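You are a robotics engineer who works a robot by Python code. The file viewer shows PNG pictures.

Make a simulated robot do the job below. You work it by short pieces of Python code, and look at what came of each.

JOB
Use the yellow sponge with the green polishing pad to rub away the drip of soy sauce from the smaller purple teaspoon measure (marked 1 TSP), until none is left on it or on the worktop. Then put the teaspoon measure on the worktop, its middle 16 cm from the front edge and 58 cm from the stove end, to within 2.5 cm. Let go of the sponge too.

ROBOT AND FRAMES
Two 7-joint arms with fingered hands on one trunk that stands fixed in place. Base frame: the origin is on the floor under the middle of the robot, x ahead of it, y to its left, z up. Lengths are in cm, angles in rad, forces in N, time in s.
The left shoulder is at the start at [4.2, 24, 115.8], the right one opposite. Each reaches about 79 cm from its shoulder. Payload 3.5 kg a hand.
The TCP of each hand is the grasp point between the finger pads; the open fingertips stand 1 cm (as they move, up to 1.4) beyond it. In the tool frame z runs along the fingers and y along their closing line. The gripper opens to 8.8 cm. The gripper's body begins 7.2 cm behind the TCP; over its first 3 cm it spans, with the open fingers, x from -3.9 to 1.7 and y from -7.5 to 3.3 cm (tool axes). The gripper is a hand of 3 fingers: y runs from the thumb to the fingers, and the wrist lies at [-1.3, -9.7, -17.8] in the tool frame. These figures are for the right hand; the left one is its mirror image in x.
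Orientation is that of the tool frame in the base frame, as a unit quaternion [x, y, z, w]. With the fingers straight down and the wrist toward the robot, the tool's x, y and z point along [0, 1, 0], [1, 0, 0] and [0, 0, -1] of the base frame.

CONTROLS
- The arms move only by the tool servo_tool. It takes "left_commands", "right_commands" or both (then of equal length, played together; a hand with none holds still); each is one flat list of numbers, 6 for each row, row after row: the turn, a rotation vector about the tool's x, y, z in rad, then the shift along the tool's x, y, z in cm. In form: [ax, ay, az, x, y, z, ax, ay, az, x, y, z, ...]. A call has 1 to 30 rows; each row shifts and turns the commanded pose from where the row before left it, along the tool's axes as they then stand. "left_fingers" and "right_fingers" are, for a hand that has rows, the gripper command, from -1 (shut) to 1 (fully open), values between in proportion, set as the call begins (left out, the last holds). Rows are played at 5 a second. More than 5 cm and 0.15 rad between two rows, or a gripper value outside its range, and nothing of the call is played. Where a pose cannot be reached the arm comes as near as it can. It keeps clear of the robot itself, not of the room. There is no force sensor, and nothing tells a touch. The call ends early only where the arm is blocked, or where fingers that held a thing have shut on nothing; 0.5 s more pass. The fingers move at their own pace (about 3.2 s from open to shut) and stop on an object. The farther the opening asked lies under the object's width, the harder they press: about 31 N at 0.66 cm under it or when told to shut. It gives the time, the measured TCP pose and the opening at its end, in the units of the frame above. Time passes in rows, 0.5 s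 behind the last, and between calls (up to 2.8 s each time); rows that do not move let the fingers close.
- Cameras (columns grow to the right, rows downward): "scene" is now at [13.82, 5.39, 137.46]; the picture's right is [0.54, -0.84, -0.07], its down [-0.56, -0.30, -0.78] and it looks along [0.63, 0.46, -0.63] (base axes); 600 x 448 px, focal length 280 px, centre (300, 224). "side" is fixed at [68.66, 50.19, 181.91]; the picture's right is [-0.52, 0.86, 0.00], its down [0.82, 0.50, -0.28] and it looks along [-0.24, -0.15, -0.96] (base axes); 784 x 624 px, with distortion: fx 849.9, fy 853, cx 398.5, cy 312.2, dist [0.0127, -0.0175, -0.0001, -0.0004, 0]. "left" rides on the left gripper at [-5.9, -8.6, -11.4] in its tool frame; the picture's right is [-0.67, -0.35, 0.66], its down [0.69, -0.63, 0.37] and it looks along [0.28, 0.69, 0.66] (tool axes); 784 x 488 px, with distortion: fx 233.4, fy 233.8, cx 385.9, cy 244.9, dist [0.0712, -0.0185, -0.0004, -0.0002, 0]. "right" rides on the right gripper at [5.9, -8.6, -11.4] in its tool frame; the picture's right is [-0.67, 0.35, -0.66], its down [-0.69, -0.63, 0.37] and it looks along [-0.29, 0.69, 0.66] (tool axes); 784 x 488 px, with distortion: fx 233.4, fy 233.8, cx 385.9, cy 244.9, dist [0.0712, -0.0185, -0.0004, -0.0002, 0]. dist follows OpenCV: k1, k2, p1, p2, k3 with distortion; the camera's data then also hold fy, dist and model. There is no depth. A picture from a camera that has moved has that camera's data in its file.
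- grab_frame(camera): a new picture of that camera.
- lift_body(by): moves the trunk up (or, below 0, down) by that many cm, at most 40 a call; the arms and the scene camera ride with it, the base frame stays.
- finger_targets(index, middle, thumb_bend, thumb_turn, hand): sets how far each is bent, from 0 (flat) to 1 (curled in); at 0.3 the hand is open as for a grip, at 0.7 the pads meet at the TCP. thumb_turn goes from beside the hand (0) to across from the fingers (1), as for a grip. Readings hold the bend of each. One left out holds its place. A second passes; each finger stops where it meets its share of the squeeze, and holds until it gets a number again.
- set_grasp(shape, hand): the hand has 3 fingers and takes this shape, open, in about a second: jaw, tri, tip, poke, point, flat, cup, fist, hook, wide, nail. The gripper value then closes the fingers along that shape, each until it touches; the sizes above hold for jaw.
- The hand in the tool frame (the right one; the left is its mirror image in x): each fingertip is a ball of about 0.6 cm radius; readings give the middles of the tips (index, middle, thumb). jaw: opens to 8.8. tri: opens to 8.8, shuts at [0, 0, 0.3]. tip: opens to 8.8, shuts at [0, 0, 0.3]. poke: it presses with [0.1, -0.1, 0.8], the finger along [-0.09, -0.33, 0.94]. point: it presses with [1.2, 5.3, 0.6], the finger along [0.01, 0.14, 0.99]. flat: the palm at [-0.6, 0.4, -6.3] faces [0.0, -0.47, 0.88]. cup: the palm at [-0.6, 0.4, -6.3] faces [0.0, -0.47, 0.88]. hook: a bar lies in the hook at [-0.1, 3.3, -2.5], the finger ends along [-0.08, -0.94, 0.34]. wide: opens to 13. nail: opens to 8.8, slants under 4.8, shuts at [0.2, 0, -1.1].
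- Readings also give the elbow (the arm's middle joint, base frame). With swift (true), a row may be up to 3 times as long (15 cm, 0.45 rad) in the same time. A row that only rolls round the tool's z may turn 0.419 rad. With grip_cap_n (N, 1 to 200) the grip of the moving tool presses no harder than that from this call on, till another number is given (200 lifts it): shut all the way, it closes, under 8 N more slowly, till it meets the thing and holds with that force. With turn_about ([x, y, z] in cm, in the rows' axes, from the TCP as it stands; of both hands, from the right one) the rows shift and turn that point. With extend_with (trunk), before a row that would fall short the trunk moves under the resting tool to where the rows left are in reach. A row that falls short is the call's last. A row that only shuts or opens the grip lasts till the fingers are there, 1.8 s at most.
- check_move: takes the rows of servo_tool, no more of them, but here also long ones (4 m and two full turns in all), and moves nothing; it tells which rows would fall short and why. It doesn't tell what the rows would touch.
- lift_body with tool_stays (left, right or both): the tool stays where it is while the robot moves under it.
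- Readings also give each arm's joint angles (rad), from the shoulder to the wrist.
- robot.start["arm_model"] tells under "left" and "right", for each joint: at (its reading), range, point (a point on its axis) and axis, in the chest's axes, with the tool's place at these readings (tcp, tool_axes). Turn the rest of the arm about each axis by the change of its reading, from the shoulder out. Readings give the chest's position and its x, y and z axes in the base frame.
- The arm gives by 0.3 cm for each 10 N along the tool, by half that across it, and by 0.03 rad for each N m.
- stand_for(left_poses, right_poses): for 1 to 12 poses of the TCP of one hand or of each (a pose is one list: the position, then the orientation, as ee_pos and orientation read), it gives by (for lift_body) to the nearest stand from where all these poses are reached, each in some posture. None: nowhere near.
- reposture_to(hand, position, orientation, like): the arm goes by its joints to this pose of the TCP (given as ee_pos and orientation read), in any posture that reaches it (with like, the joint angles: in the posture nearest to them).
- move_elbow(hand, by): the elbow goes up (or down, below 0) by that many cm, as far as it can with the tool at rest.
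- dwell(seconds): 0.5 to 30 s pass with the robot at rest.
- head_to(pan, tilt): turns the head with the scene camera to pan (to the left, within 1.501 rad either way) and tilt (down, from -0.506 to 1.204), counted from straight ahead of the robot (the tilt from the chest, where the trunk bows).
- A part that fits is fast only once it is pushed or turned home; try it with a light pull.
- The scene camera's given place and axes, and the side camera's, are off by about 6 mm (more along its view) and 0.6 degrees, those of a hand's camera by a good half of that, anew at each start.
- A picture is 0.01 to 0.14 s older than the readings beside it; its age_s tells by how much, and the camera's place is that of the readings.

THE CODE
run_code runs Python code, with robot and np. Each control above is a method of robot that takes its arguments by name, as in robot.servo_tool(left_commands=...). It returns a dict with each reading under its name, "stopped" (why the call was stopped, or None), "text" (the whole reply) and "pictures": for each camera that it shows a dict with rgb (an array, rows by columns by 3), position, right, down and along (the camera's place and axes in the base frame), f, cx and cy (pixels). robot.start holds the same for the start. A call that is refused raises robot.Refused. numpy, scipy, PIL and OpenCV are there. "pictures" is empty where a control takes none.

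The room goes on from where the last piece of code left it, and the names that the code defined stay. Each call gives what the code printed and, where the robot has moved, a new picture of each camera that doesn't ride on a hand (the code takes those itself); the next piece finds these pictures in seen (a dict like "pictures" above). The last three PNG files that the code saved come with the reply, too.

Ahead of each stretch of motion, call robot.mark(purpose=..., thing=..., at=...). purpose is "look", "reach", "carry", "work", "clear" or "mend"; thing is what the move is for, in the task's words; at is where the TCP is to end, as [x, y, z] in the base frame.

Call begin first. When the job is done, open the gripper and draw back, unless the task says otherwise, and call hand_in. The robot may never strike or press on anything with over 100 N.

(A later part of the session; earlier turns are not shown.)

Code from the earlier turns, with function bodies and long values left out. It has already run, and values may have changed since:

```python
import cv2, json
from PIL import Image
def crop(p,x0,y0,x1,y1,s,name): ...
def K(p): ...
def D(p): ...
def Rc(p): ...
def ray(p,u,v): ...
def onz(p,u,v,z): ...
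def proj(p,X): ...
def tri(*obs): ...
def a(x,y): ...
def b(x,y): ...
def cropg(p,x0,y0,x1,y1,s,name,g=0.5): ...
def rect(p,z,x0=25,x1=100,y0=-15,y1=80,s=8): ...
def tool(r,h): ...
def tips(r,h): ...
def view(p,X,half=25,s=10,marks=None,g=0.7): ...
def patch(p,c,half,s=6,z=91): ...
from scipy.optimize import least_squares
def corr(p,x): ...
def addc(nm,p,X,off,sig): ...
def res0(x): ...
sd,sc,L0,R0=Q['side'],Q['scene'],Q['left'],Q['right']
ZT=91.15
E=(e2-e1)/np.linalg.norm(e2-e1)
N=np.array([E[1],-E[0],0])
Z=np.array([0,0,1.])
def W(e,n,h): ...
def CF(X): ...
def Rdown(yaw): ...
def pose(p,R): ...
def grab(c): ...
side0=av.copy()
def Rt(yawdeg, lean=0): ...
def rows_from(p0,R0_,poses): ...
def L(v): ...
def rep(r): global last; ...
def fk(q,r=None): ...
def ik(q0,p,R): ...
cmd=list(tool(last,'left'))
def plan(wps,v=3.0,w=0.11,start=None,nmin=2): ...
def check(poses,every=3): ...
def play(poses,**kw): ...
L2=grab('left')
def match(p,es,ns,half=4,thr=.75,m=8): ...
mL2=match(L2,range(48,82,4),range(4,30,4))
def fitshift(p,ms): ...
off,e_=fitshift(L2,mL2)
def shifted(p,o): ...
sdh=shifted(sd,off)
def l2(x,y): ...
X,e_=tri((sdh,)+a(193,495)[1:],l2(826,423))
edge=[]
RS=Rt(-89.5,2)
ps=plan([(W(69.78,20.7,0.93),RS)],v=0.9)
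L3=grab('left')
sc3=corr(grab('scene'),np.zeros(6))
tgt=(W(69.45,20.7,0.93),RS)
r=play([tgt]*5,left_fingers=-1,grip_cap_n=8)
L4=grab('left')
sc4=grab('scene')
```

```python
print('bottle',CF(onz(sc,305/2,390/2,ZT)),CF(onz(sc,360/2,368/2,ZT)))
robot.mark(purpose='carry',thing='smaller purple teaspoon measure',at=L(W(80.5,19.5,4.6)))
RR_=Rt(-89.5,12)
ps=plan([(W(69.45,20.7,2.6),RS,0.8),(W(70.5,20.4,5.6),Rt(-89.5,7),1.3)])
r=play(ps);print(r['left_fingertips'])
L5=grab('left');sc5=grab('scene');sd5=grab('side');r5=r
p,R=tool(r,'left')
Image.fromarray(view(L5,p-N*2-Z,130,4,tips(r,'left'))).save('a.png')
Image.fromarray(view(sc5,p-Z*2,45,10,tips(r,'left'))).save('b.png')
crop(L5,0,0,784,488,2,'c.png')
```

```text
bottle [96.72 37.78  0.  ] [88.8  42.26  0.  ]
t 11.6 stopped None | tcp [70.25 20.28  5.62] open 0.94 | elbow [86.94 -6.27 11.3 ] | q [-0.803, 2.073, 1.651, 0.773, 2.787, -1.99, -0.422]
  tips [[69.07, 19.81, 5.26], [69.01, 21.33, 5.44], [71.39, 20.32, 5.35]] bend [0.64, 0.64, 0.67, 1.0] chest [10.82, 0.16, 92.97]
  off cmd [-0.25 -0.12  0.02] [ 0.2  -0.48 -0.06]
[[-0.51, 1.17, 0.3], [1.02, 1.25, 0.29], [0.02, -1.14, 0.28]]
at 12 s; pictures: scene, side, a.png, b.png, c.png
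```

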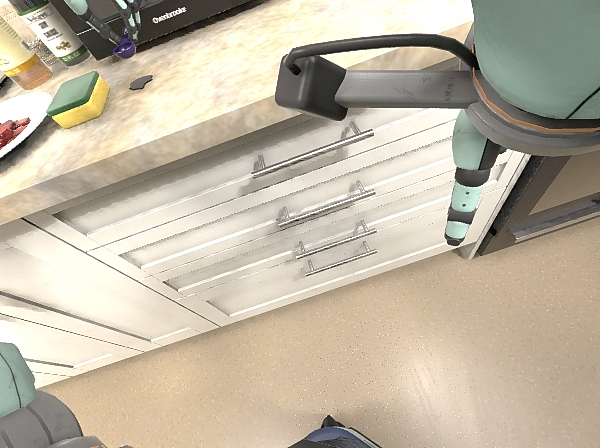

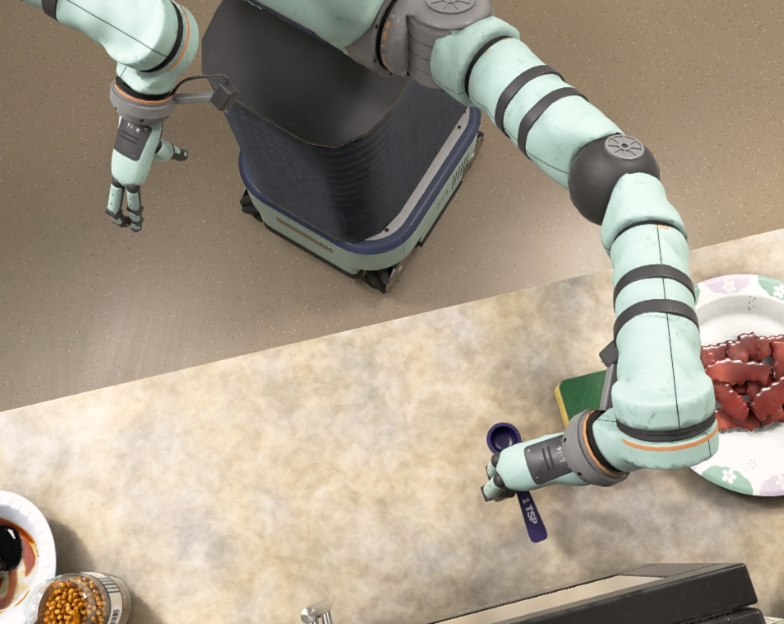

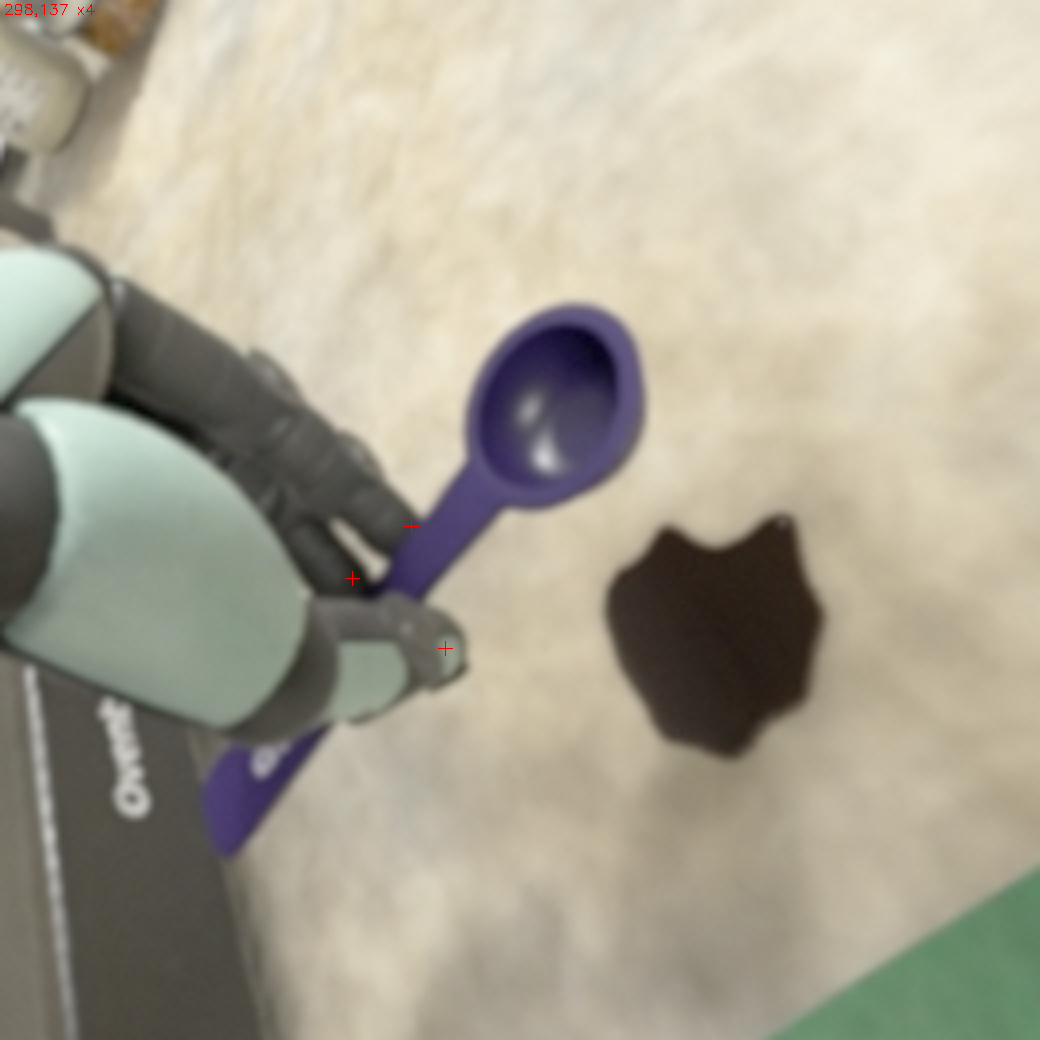

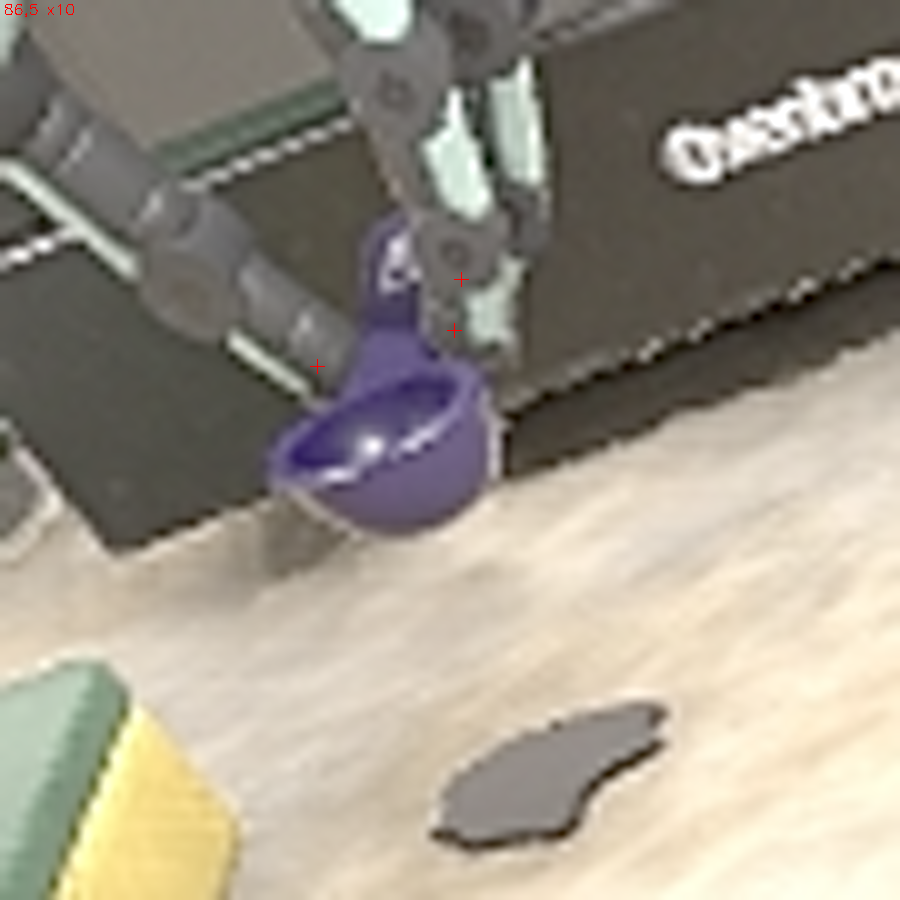

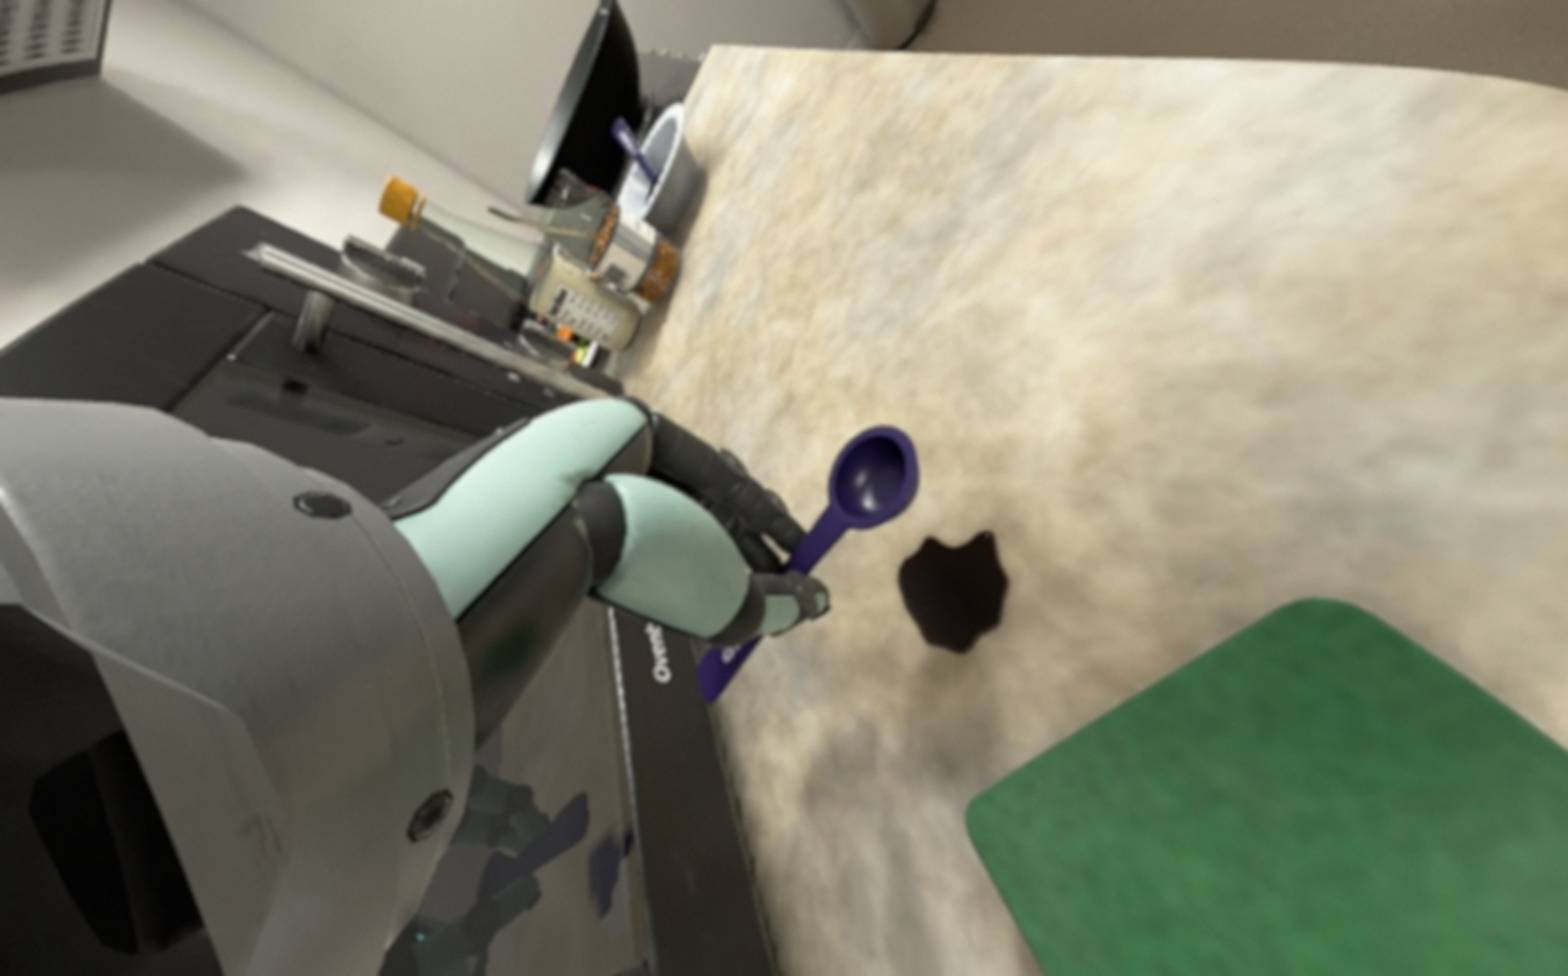

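```python
mL5=match(L5,range(48,82,4),range(4,30,4));o5,e_=fitshift(L5,mL5);print(o5,e_)
msc5=match(sc5,range(44,82,8),range(4,28,4))
def fitrot(p,ms,o):
    def f(x):
        q=corr(p,x)
        return np.r_[np.concatenate([proj(q,onz(sd,*uv,ZT)+o[0]*E+o[1]*N+o[2]*Z)[0]-uv2 for uv,uv2 in ms])/.2,x[:3]/.3,x[3:]/.01]
    s=least_squares(f,np.zeros(6),loss='soft_l1');return s.x
xs=fitrot(sc5,msc5,off);print(xs*[1,1,1,57,57,57]);sc5h=corr(sc5,xs);sd5h=shifted(sd5,off);L5h=shifted(L5,off-o5)
cropg(sd5,475,410,535,470,14,'a.png',0.55)
Xb,e_=tri((L5h,298+553/4-.5,137+405/4-.5),(sc5h,86+375/10-.5,5+423/10-.5),(sd5h,503.3,438.5));print('bowl',CF(Xb),e_)
p,R=tool(r5,'left');bowl_t=R.T@(Xb-p);print(bowl_t)
# sponge outline from the side view, laid at trial heights over the other two views
g=side0[...,1]-side0[...,0];mask=((g>12)&(side0[...,1]-side0[...,2]>20)&(side0[...,0]<110)).astype(np.uint8);mask[:,:550]=0;mask[:,645:]=0
cn=max(cv2.findContours(mask,cv2.RETR_EXTERNAL,cv2.CHAIN_APPROX_NONE)[0],key=len)[:,0]
imL=cv2.resize(np.asarray(L5['rgb'],np.uint8),None,fx=3,fy=3,interpolation=cv2.INTER_CUBIC);imS=cv2.resize(np.asarray(sc5['rgb'],np.uint8),None,fx=10,fy=10,interpolation=cv2.INTER_CUBIC)
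for h,col in((2.7,(255,0,0)),(3.0,(0,0,255)),(3.3,(255,0,255))):
    X=np.array([onz(sdh,u,v,ZT+h) for u,v in cn[::3]]);c=CF(X);print(h,c.min(0),c.max(0),cv2.minAreaRect(c[:,:2].astype(np.float32)))
    for u,v in proj(L5h,X): cv2.circle(imL,(int((u+.5)*3),int((v+.5)*3)),1,col,-1)
    for u,v in proj(sc5h,X): cv2.circle(imS,(int((u+.5)*10),int((v+.5)*10)),2,col,-1)
Image.fromarray(imL[800:,1400:]).save('b.png');Image.fromarray(imS[600:1400,400:1250]).save('c.png')
```

```text
48 4 0.93 [0.15 0.48] ; 48 8 0.98 [0.16 0.39] ; 48 12 0.98 [0.18 0.37] ; 48 16 0.98 [0.15 0.33] ; 48 20 0.98 [0.15 0.32] ; 52 4 0.93 [0.15 0.51] ; 52 8 0.99 [0.16 0.39] ; 52 12 0.99 [0.13 0.36] ; 52 16 0.99 [0.13 0.34] ; 52 20 0.99 [0.12 0.33] ; 56 4 0.79 [0.14 0.5 ] ; 56 8 0.98 [0.1  0.39] ; 56 12 0.98 [0.1  0.35] ; 56 16 0.99 [0.11 0.33] ; 56 20 0.93 [0.07 0.3 ] ; 60 8 0.98 [0.09 0.36] ; 60 12 0.98 [0.09 0.34] ; 64 8 0.96 [0.09 0.33] ; 64 12 0.88 [0.06 0.36] ; 68 8 0.94 [0.07 0.31] ; 72 8 0.85 [0.01 0.37] ; 
[-0.03  0.35 -0.1 ] 0.4127433739214458
44 16 0.82 [ 0.04 -0.32] ; 44 20 0.9 [ 0.06 -0.4 ] ; 52 12 0.83 [-0.03 -0.34] ; 52 16 0.85 [-0.02 -0.38] ; 52 20 0.87 [-0.04 -0.42] ; 52 24 0.93 [-0.03 -0.47] ; 60 4 0.87 [-0.1  -0.27] ; 60 8 0.86 [-0.11 -0.32] ; 60 12 0.82 [-0.12 -0.38] ; 60 16 0.85 [-0.12 -0.43] ; 60 20 0.84 [-0.09 -0.42] ; 60 24 0.89 [-0.11 -0.52] ; 68 4 0.9 [-0.21 -0.29] ; 68 8 0.84 [-0.2  -0.36] ; 76 4 0.93 [-0.28 -0.3 ] ; 
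[-0.15 -0.12 -0.04  0.03 -0.07  0.05]
bowl [69.83 16.28  5.65] [0.06 0.06 0.01]
[-3.97  0.37 -0.49]
2.7 [77.42 11.56  2.7 ] [83.87 20.91  2.7 ] ((80.62117767333984, 16.22139549255371), (9.35214614868164, 6.450295448303223), 89.55978393554688)
3.0 [77.35 11.61  3.  ] [83.78 20.92  3.  ] ((80.53848266601562, 16.253421783447266), (9.320049285888672, 6.428155899047852), 89.55978393554688)
3.3 [77.27 11.66  3.3 ] [83.69 20.94  3.3 ] ((80.45579528808594, 16.28545379638672), (9.287958145141602, 6.406018257141113), 89.55974578857422)
at 12 s; pictures: a.png, b.png, c.png
```

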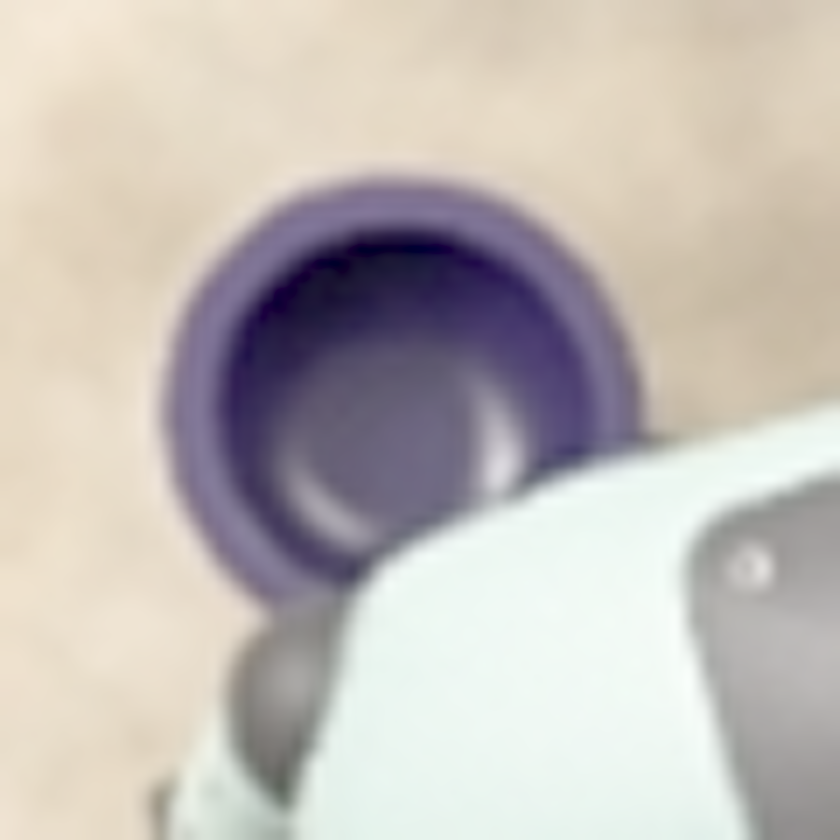

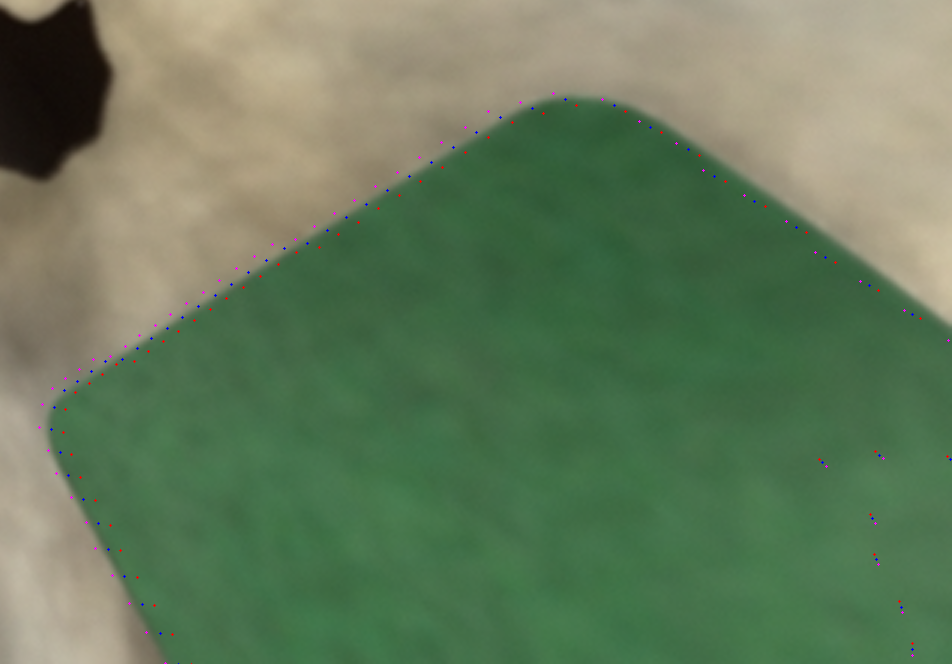

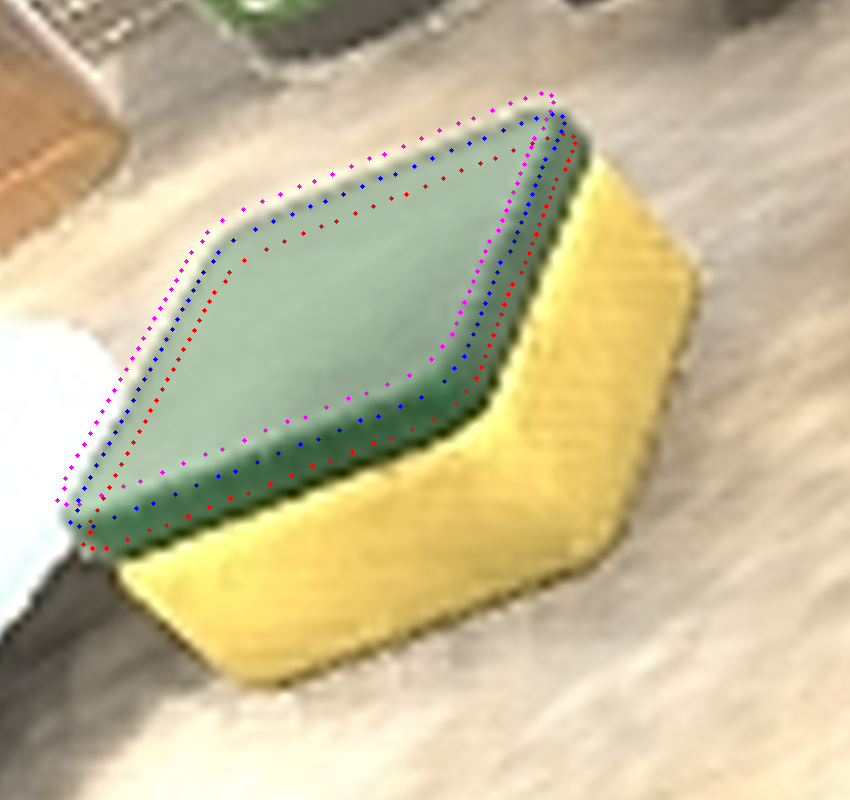

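```python
RR_=Rt(-89.5,14)
robot.mark(purpose='work',thing='drip of soy sauce on the teaspoon measure',at=L(W(80,18.7,4.42)))
ps=plan([(W(77.5,21.7,5.9),RR_,2.2),(W(80,22,5.2),RR_,1.4),(W(80.1,21.5,4.42),RR_,0.6),(W(80.1,18.7,4.42),RR_,0.8)]);check(ps,4)
r=play(ps)
def look():
    global Lc,scc,sdc
    Lc=grab('left');scc=corr(grab('scene'),xs);sdc=shifted(grab('side'),off)
look();p,R=tool(r,'left')
Image.fromarray(view(Lc,p-N*2-Z,130,4,[p+R@bowl_t])).save('a.png')
Image.fromarray(view(scc,p-Z*2,45,10,[p+R@bowl_t])).save('b.png')
```

```text
12 every row is in reach
left fingertips at the last pose, as now bent (base frame): [[48.0, 61.0, 95.2], [49.1, 62.0, 95.6], [46.7, 62.9, 95.4]]
0 [71.71 20.65  5.71] err 0.0 elbow [87.69 -6.15 11.43] wrist [81.4  19.18 23.48] [-0.81  2.04  1.65  0.78  2.77 -1.96 -0.48]
4 [79.07 21.9   5.66] err 0.0 elbow [90.33 -7.18 10.92] wrist [88.77 18.76 23.21] [-0.8   1.94  1.66  0.71  2.76 -2.01 -0.64]
8 [80.1  20.82  4.42] err 0.0 elbow [92.8  -8.34 10.17] wrist [89.8  17.69 21.97] [-0.82  1.85  1.64  0.85  2.76 -1.94 -0.65]
11 [80.1  18.7   4.42] err 0.0 elbow [95.12 -9.78  9.49] wrist [89.8  15.56 21.97] [-0.82  1.76  1.65  1.03  2.73 -1.91 -0.59]
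t 14.5 stopped None | tcp [79.83 18.61  4.51] open 0.93 | elbow [95.17 -9.85  9.33] | q [-0.763, 1.763, 1.634, 1.04, 2.724, -1.941, -0.55]
  tips [[78.65, 18.21, 4.13], [78.58, 19.67, 4.47], [80.97, 18.69, 4.24]] bend [0.65, 0.64, 0.67, 1.0] chest [10.79, 0.18, 92.97]
  off cmd [-0.27 -0.09  0.09] [ 0.11 -0.41  0.41]
at 14 s; pictures: scene, side, a.png, b.png
```

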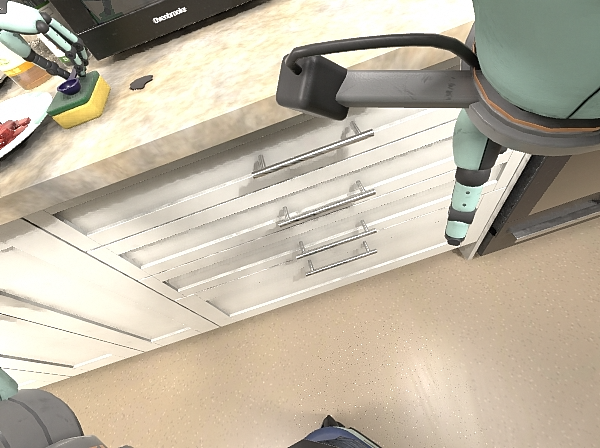

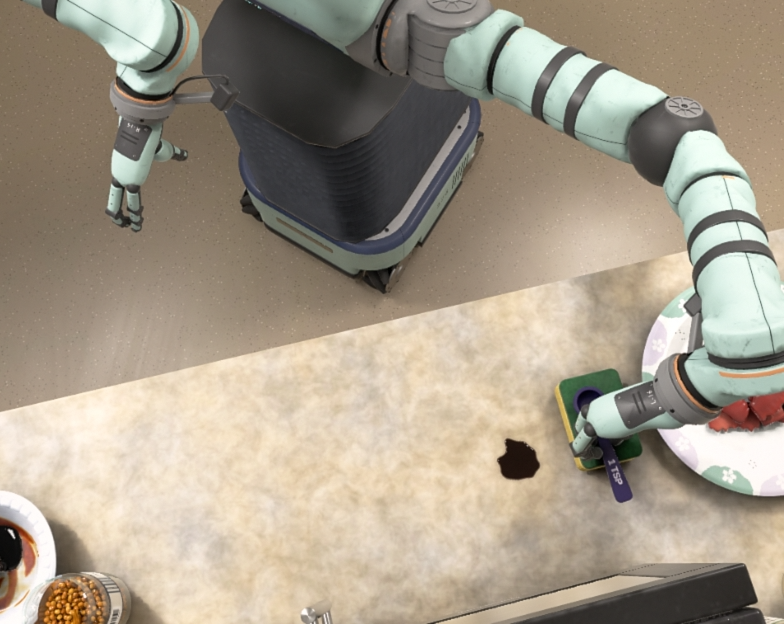

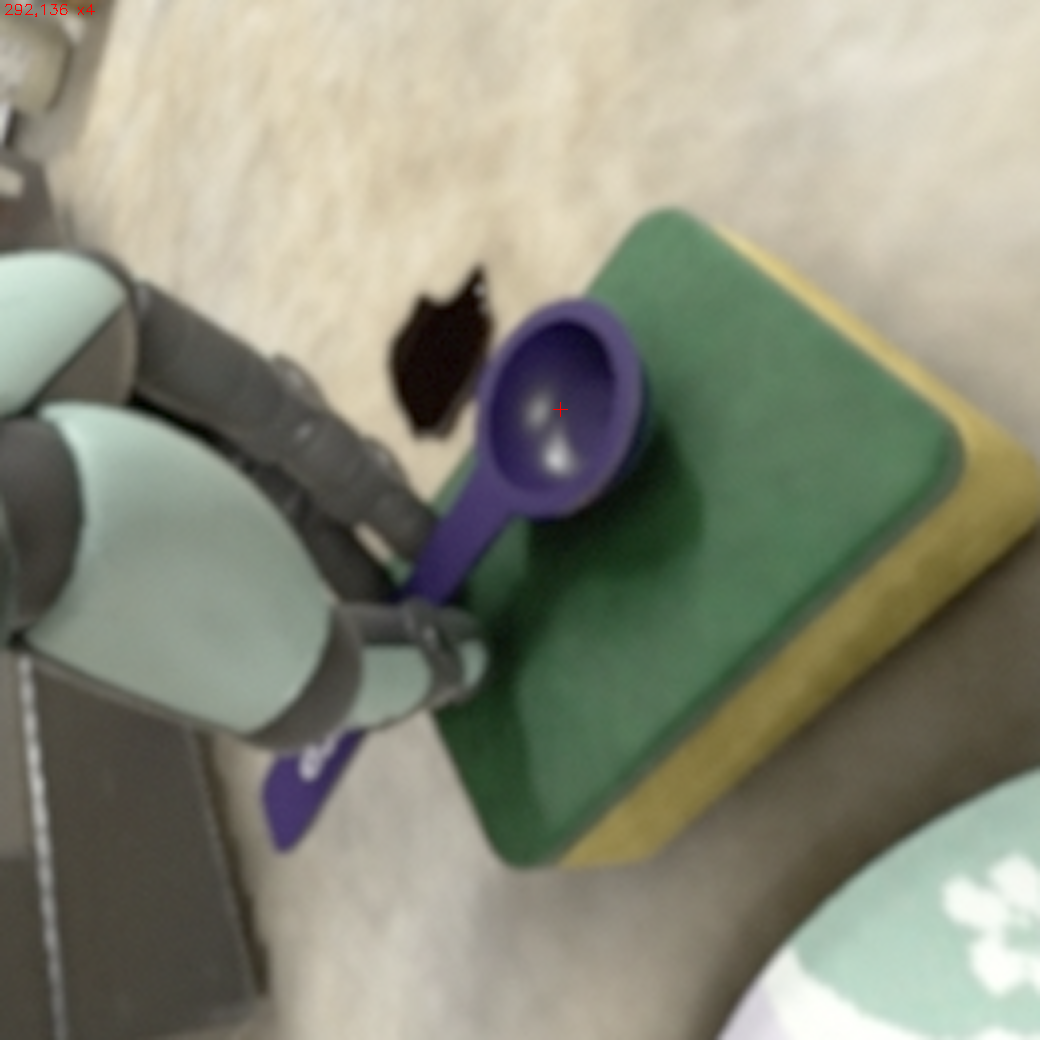

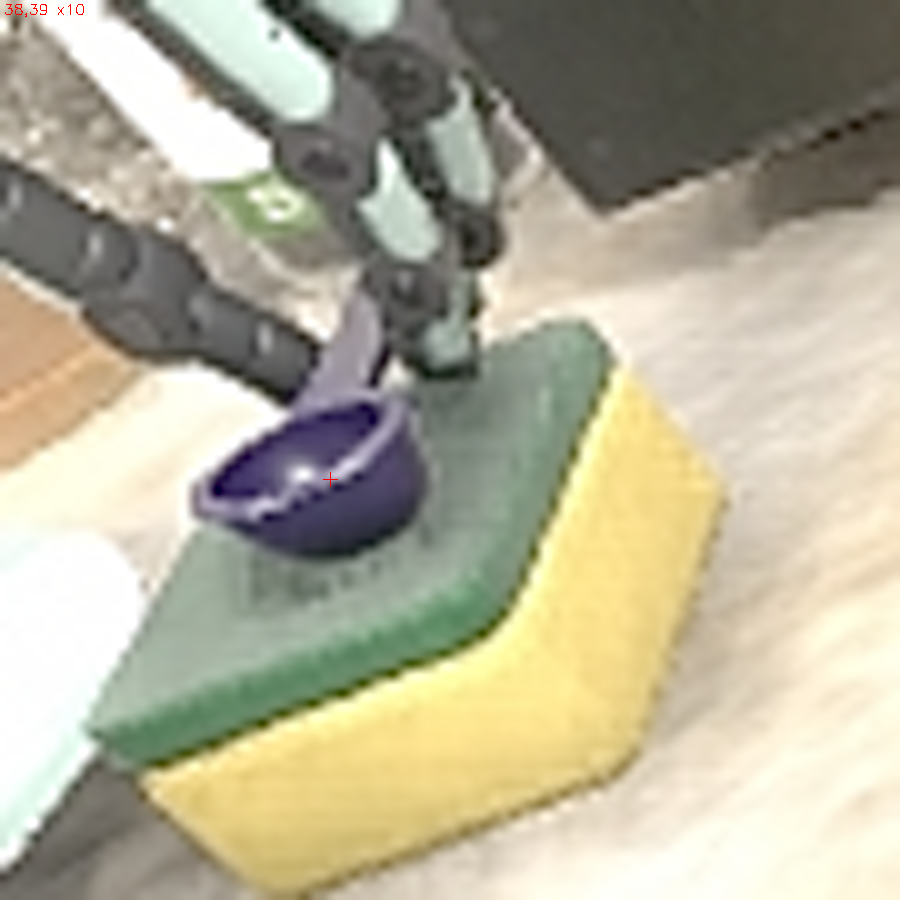

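```python
robot.mark(purpose='work',thing='drip of soy sauce on the teaspoon measure',at=L(W(75.6,22,4.15)))
pts=[(80.1,19.3,4.42),(80.1,20.5,4.42),(80.1,21.6,4.42),(80.3,22,4.42),(80.5,21.4,4.42),(80.6,20.3,4.42),(80.5,19.2,4.42),(80.1,18.8,4.42),(79.6,19.3,4.42),(79.1,20.3,4.42),(78.5,21.3,4.42),(77.9,21.8,4.42),(77.3,22,4.35),(76.8,22,4.15),(76.2,22,4.05),(75.6,22,4.15)]
ps=[(W(*k),RR_) for k in pts]
print(robot.check_move(left_commands=rows_from(cmd[0],cmd[1],ps))['text'])
r=play(ps)
look();p,R=tool(r,'left');r6=r
Image.fromarray(view(Lc,p-N*2-Z,130,4,[p+R@bowl_t])).save('a.png')
Image.fromarray(np.hstack([view(scc,p-Z*2,45,10,[p+R@bowl_t]),view(sdc,p,75,6,[p+R@bowl_t])])).save('b.png')
```

```text
every row is in reach
left fingertips at the last pose, as now bent (base frame): [[53.6, 60.2, 95.0], [54.6, 61.2, 95.3], [52.2, 62.1, 95.1]]
t 18.2 stopped None | tcp [75.41 22.23  4.25] open 0.92 | elbow [90.33 -7.59 10.76] | q [-0.744, 1.955, 1.529, 0.82, 2.742, -1.876, -0.641]
  tips [[74.23, 21.82, 3.91], [74.16, 23.3, 4.21], [76.55, 22.32, 3.98]] bend [0.64, 0.65, 0.67, 1.0] chest [10.8, 0.17, 92.97]
  off cmd [-0.19  0.23  0.1 ] [ 0.11 -0.41  0.41]
at 18 s; pictures: scene, side, a.png, b.png
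```

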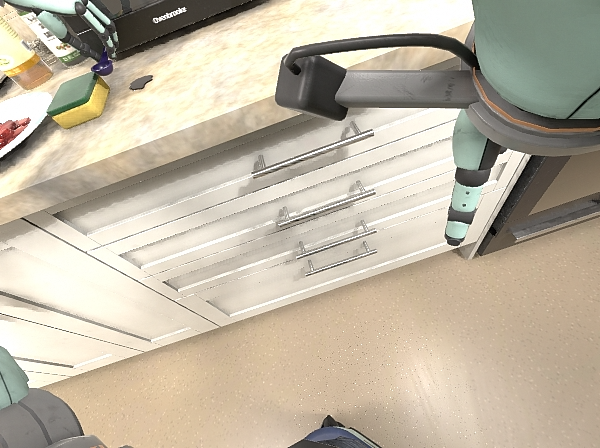

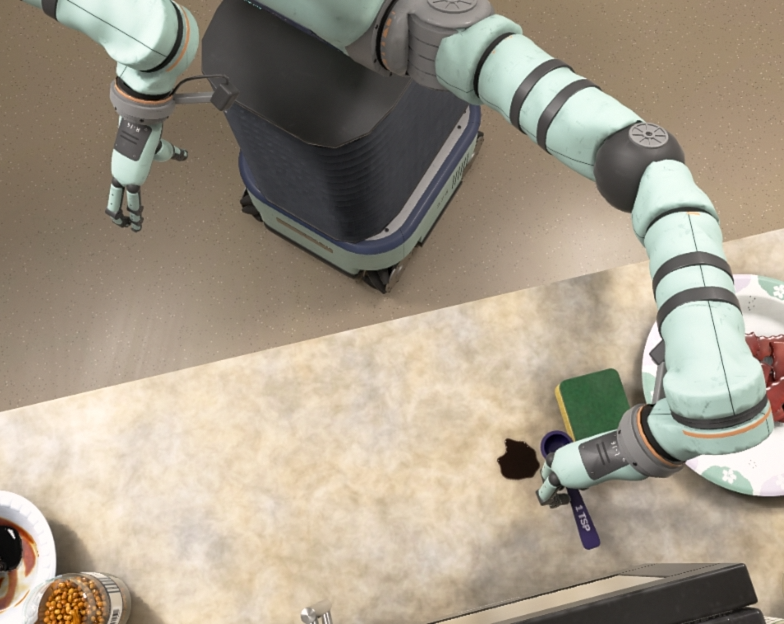

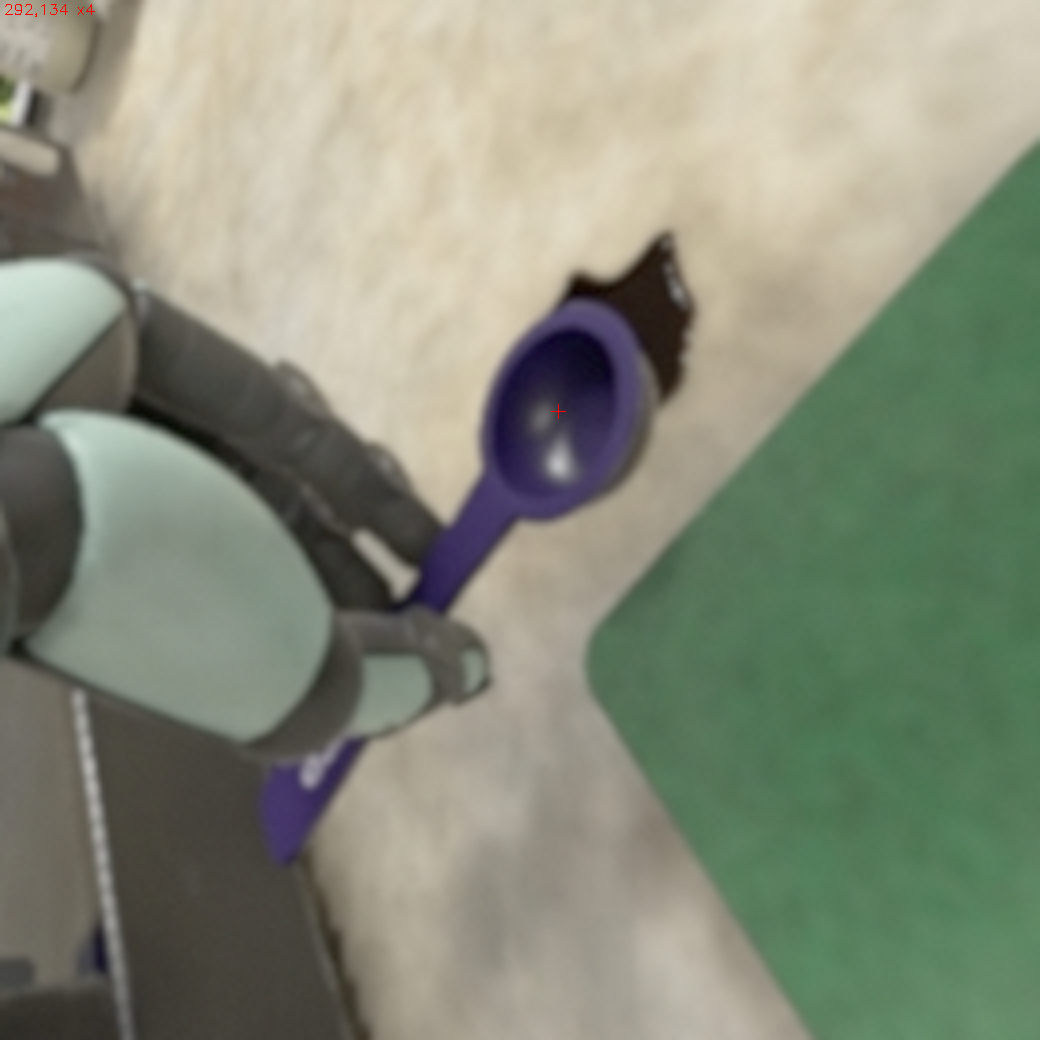

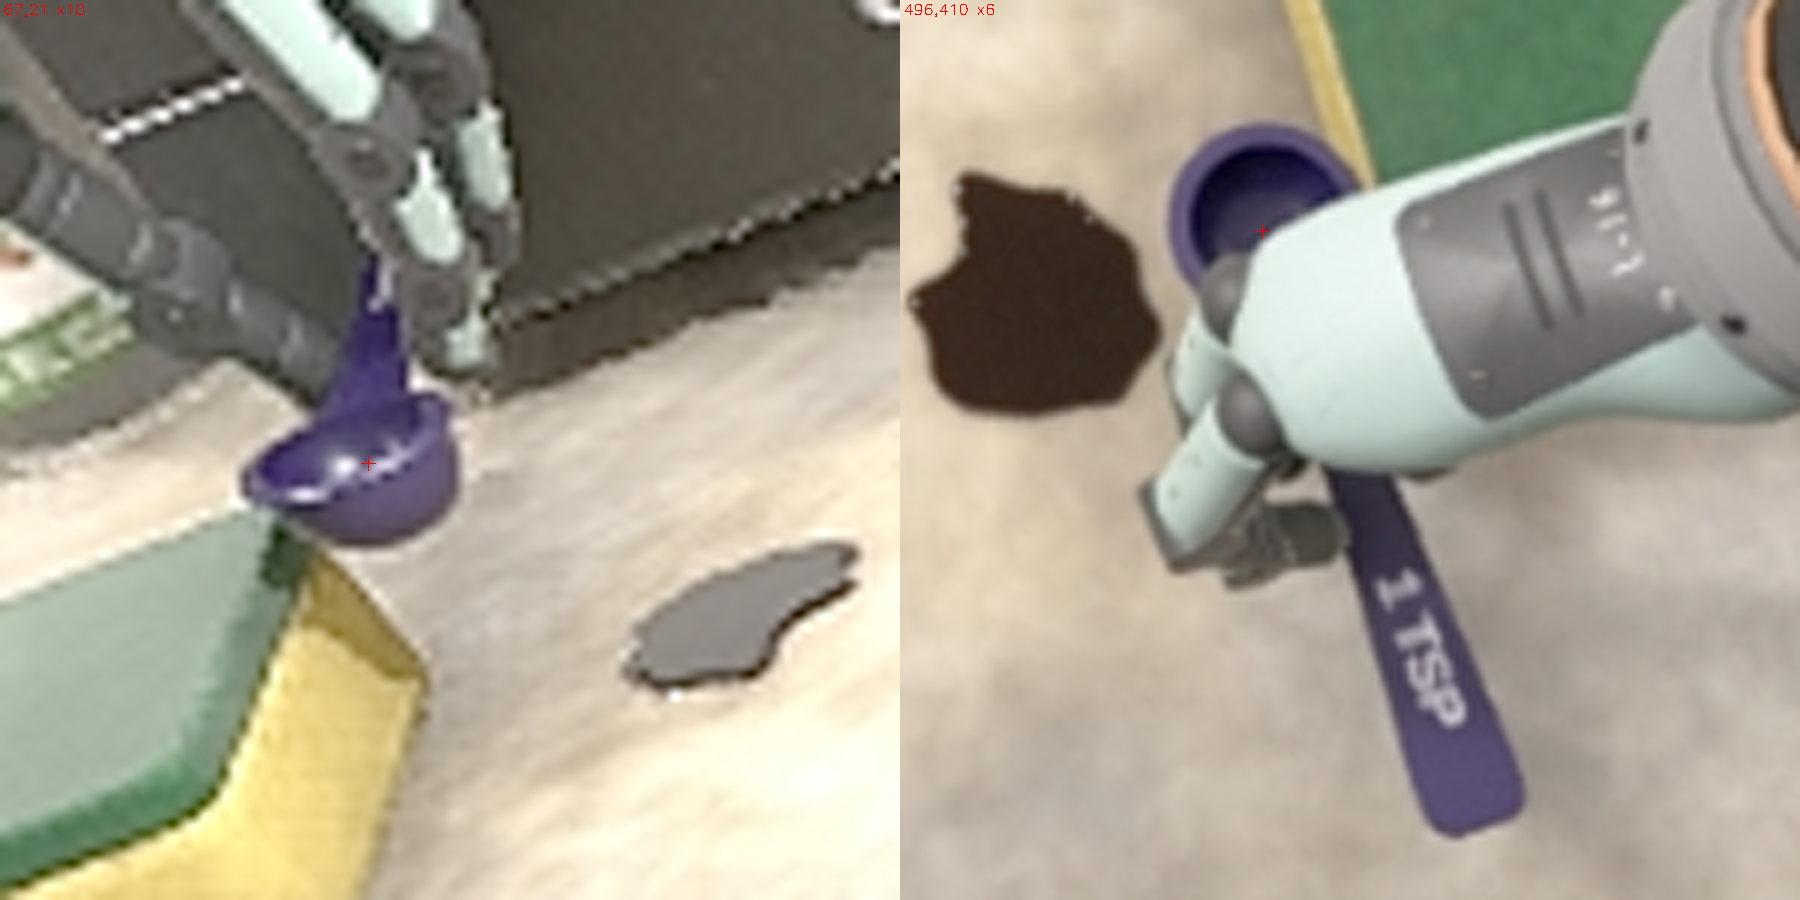

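```python
RP=Rt(-89.5,4)
robot.mark(purpose='carry',thing='smaller purple teaspoon measure',at=L(W(63.2,19,1.05)))
ps=plan([(W(68,20.1,4.3),Rt(-89.5,7),2.4),(W(63.4,19.05,2.8),RP,1.8),(W(63.2,19,1.05),RP,0.6)]);check(ps,4)
r=play(ps)
look();p,R=tool(r,'left')
Image.fromarray(view(Lc,p-N*2-Z,130,4,[p+R@bowl_t])).save('a.png')
Image.fromarray(np.hstack([view(scc,p-Z*2,45,10,[p+R@bowl_t]),view(sdc,p,75,6,[p+R@bowl_t])])).save('b.png')
```

```text
10 every row is in reach
left fingertips at the last pose, as now bent (base frame): [[60.1, 49.2, 91.9], [61.2, 50.2, 92.0], [58.8, 51.1, 91.9]]
0 [74.29 21.66  4.21] err 0.0 elbow [89.95 -6.93 10.79] wrist [83.99 18.93 21.83] [-0.75  1.96  1.52  0.85  2.75 -1.85 -0.62]
4 [65.41 19.5   3.85] err 0.0 elbow [85.93 -5.58 11.63] wrist [75.11 19.08 21.68] [-0.78  2.1   1.5   0.88  2.8  -1.8  -0.44]
8 [63.21 19.    1.36] err 0.0 elbow [85.89 -5.4  11.19] wrist [72.9  18.96 19.19] [-0.83  2.1   1.48  0.96  2.78 -1.68 -0.46]
9 [63.2  19.    1.05] err 0.0 elbow [86.01 -5.41 11.11] wrist [72.9  18.96 18.88] [-0.84  2.1   1.48  0.97  2.78 -1.67 -0.47]
t 20.6 stopped None | tcp [62.88 18.96  0.94] open 0.93 | elbow [86.31 -5.65 11.43] | q [-0.789, 2.094, 1.433, 0.991, 2.784, -1.665, -0.456]
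  tips [[61.79, 18.58, 0.62], [61.84, 20.01, 0.63], [64.04, 19.08, 0.67]] bend [0.66, 0.65, 0.67, 1.0] chest [10.83, 0.15, 92.97]
  off cmd [-0.32 -0.04 -0.11] [-0.16  0.02  0.23]
at 21 s; pictures: scene, side, a.png, b.png
```

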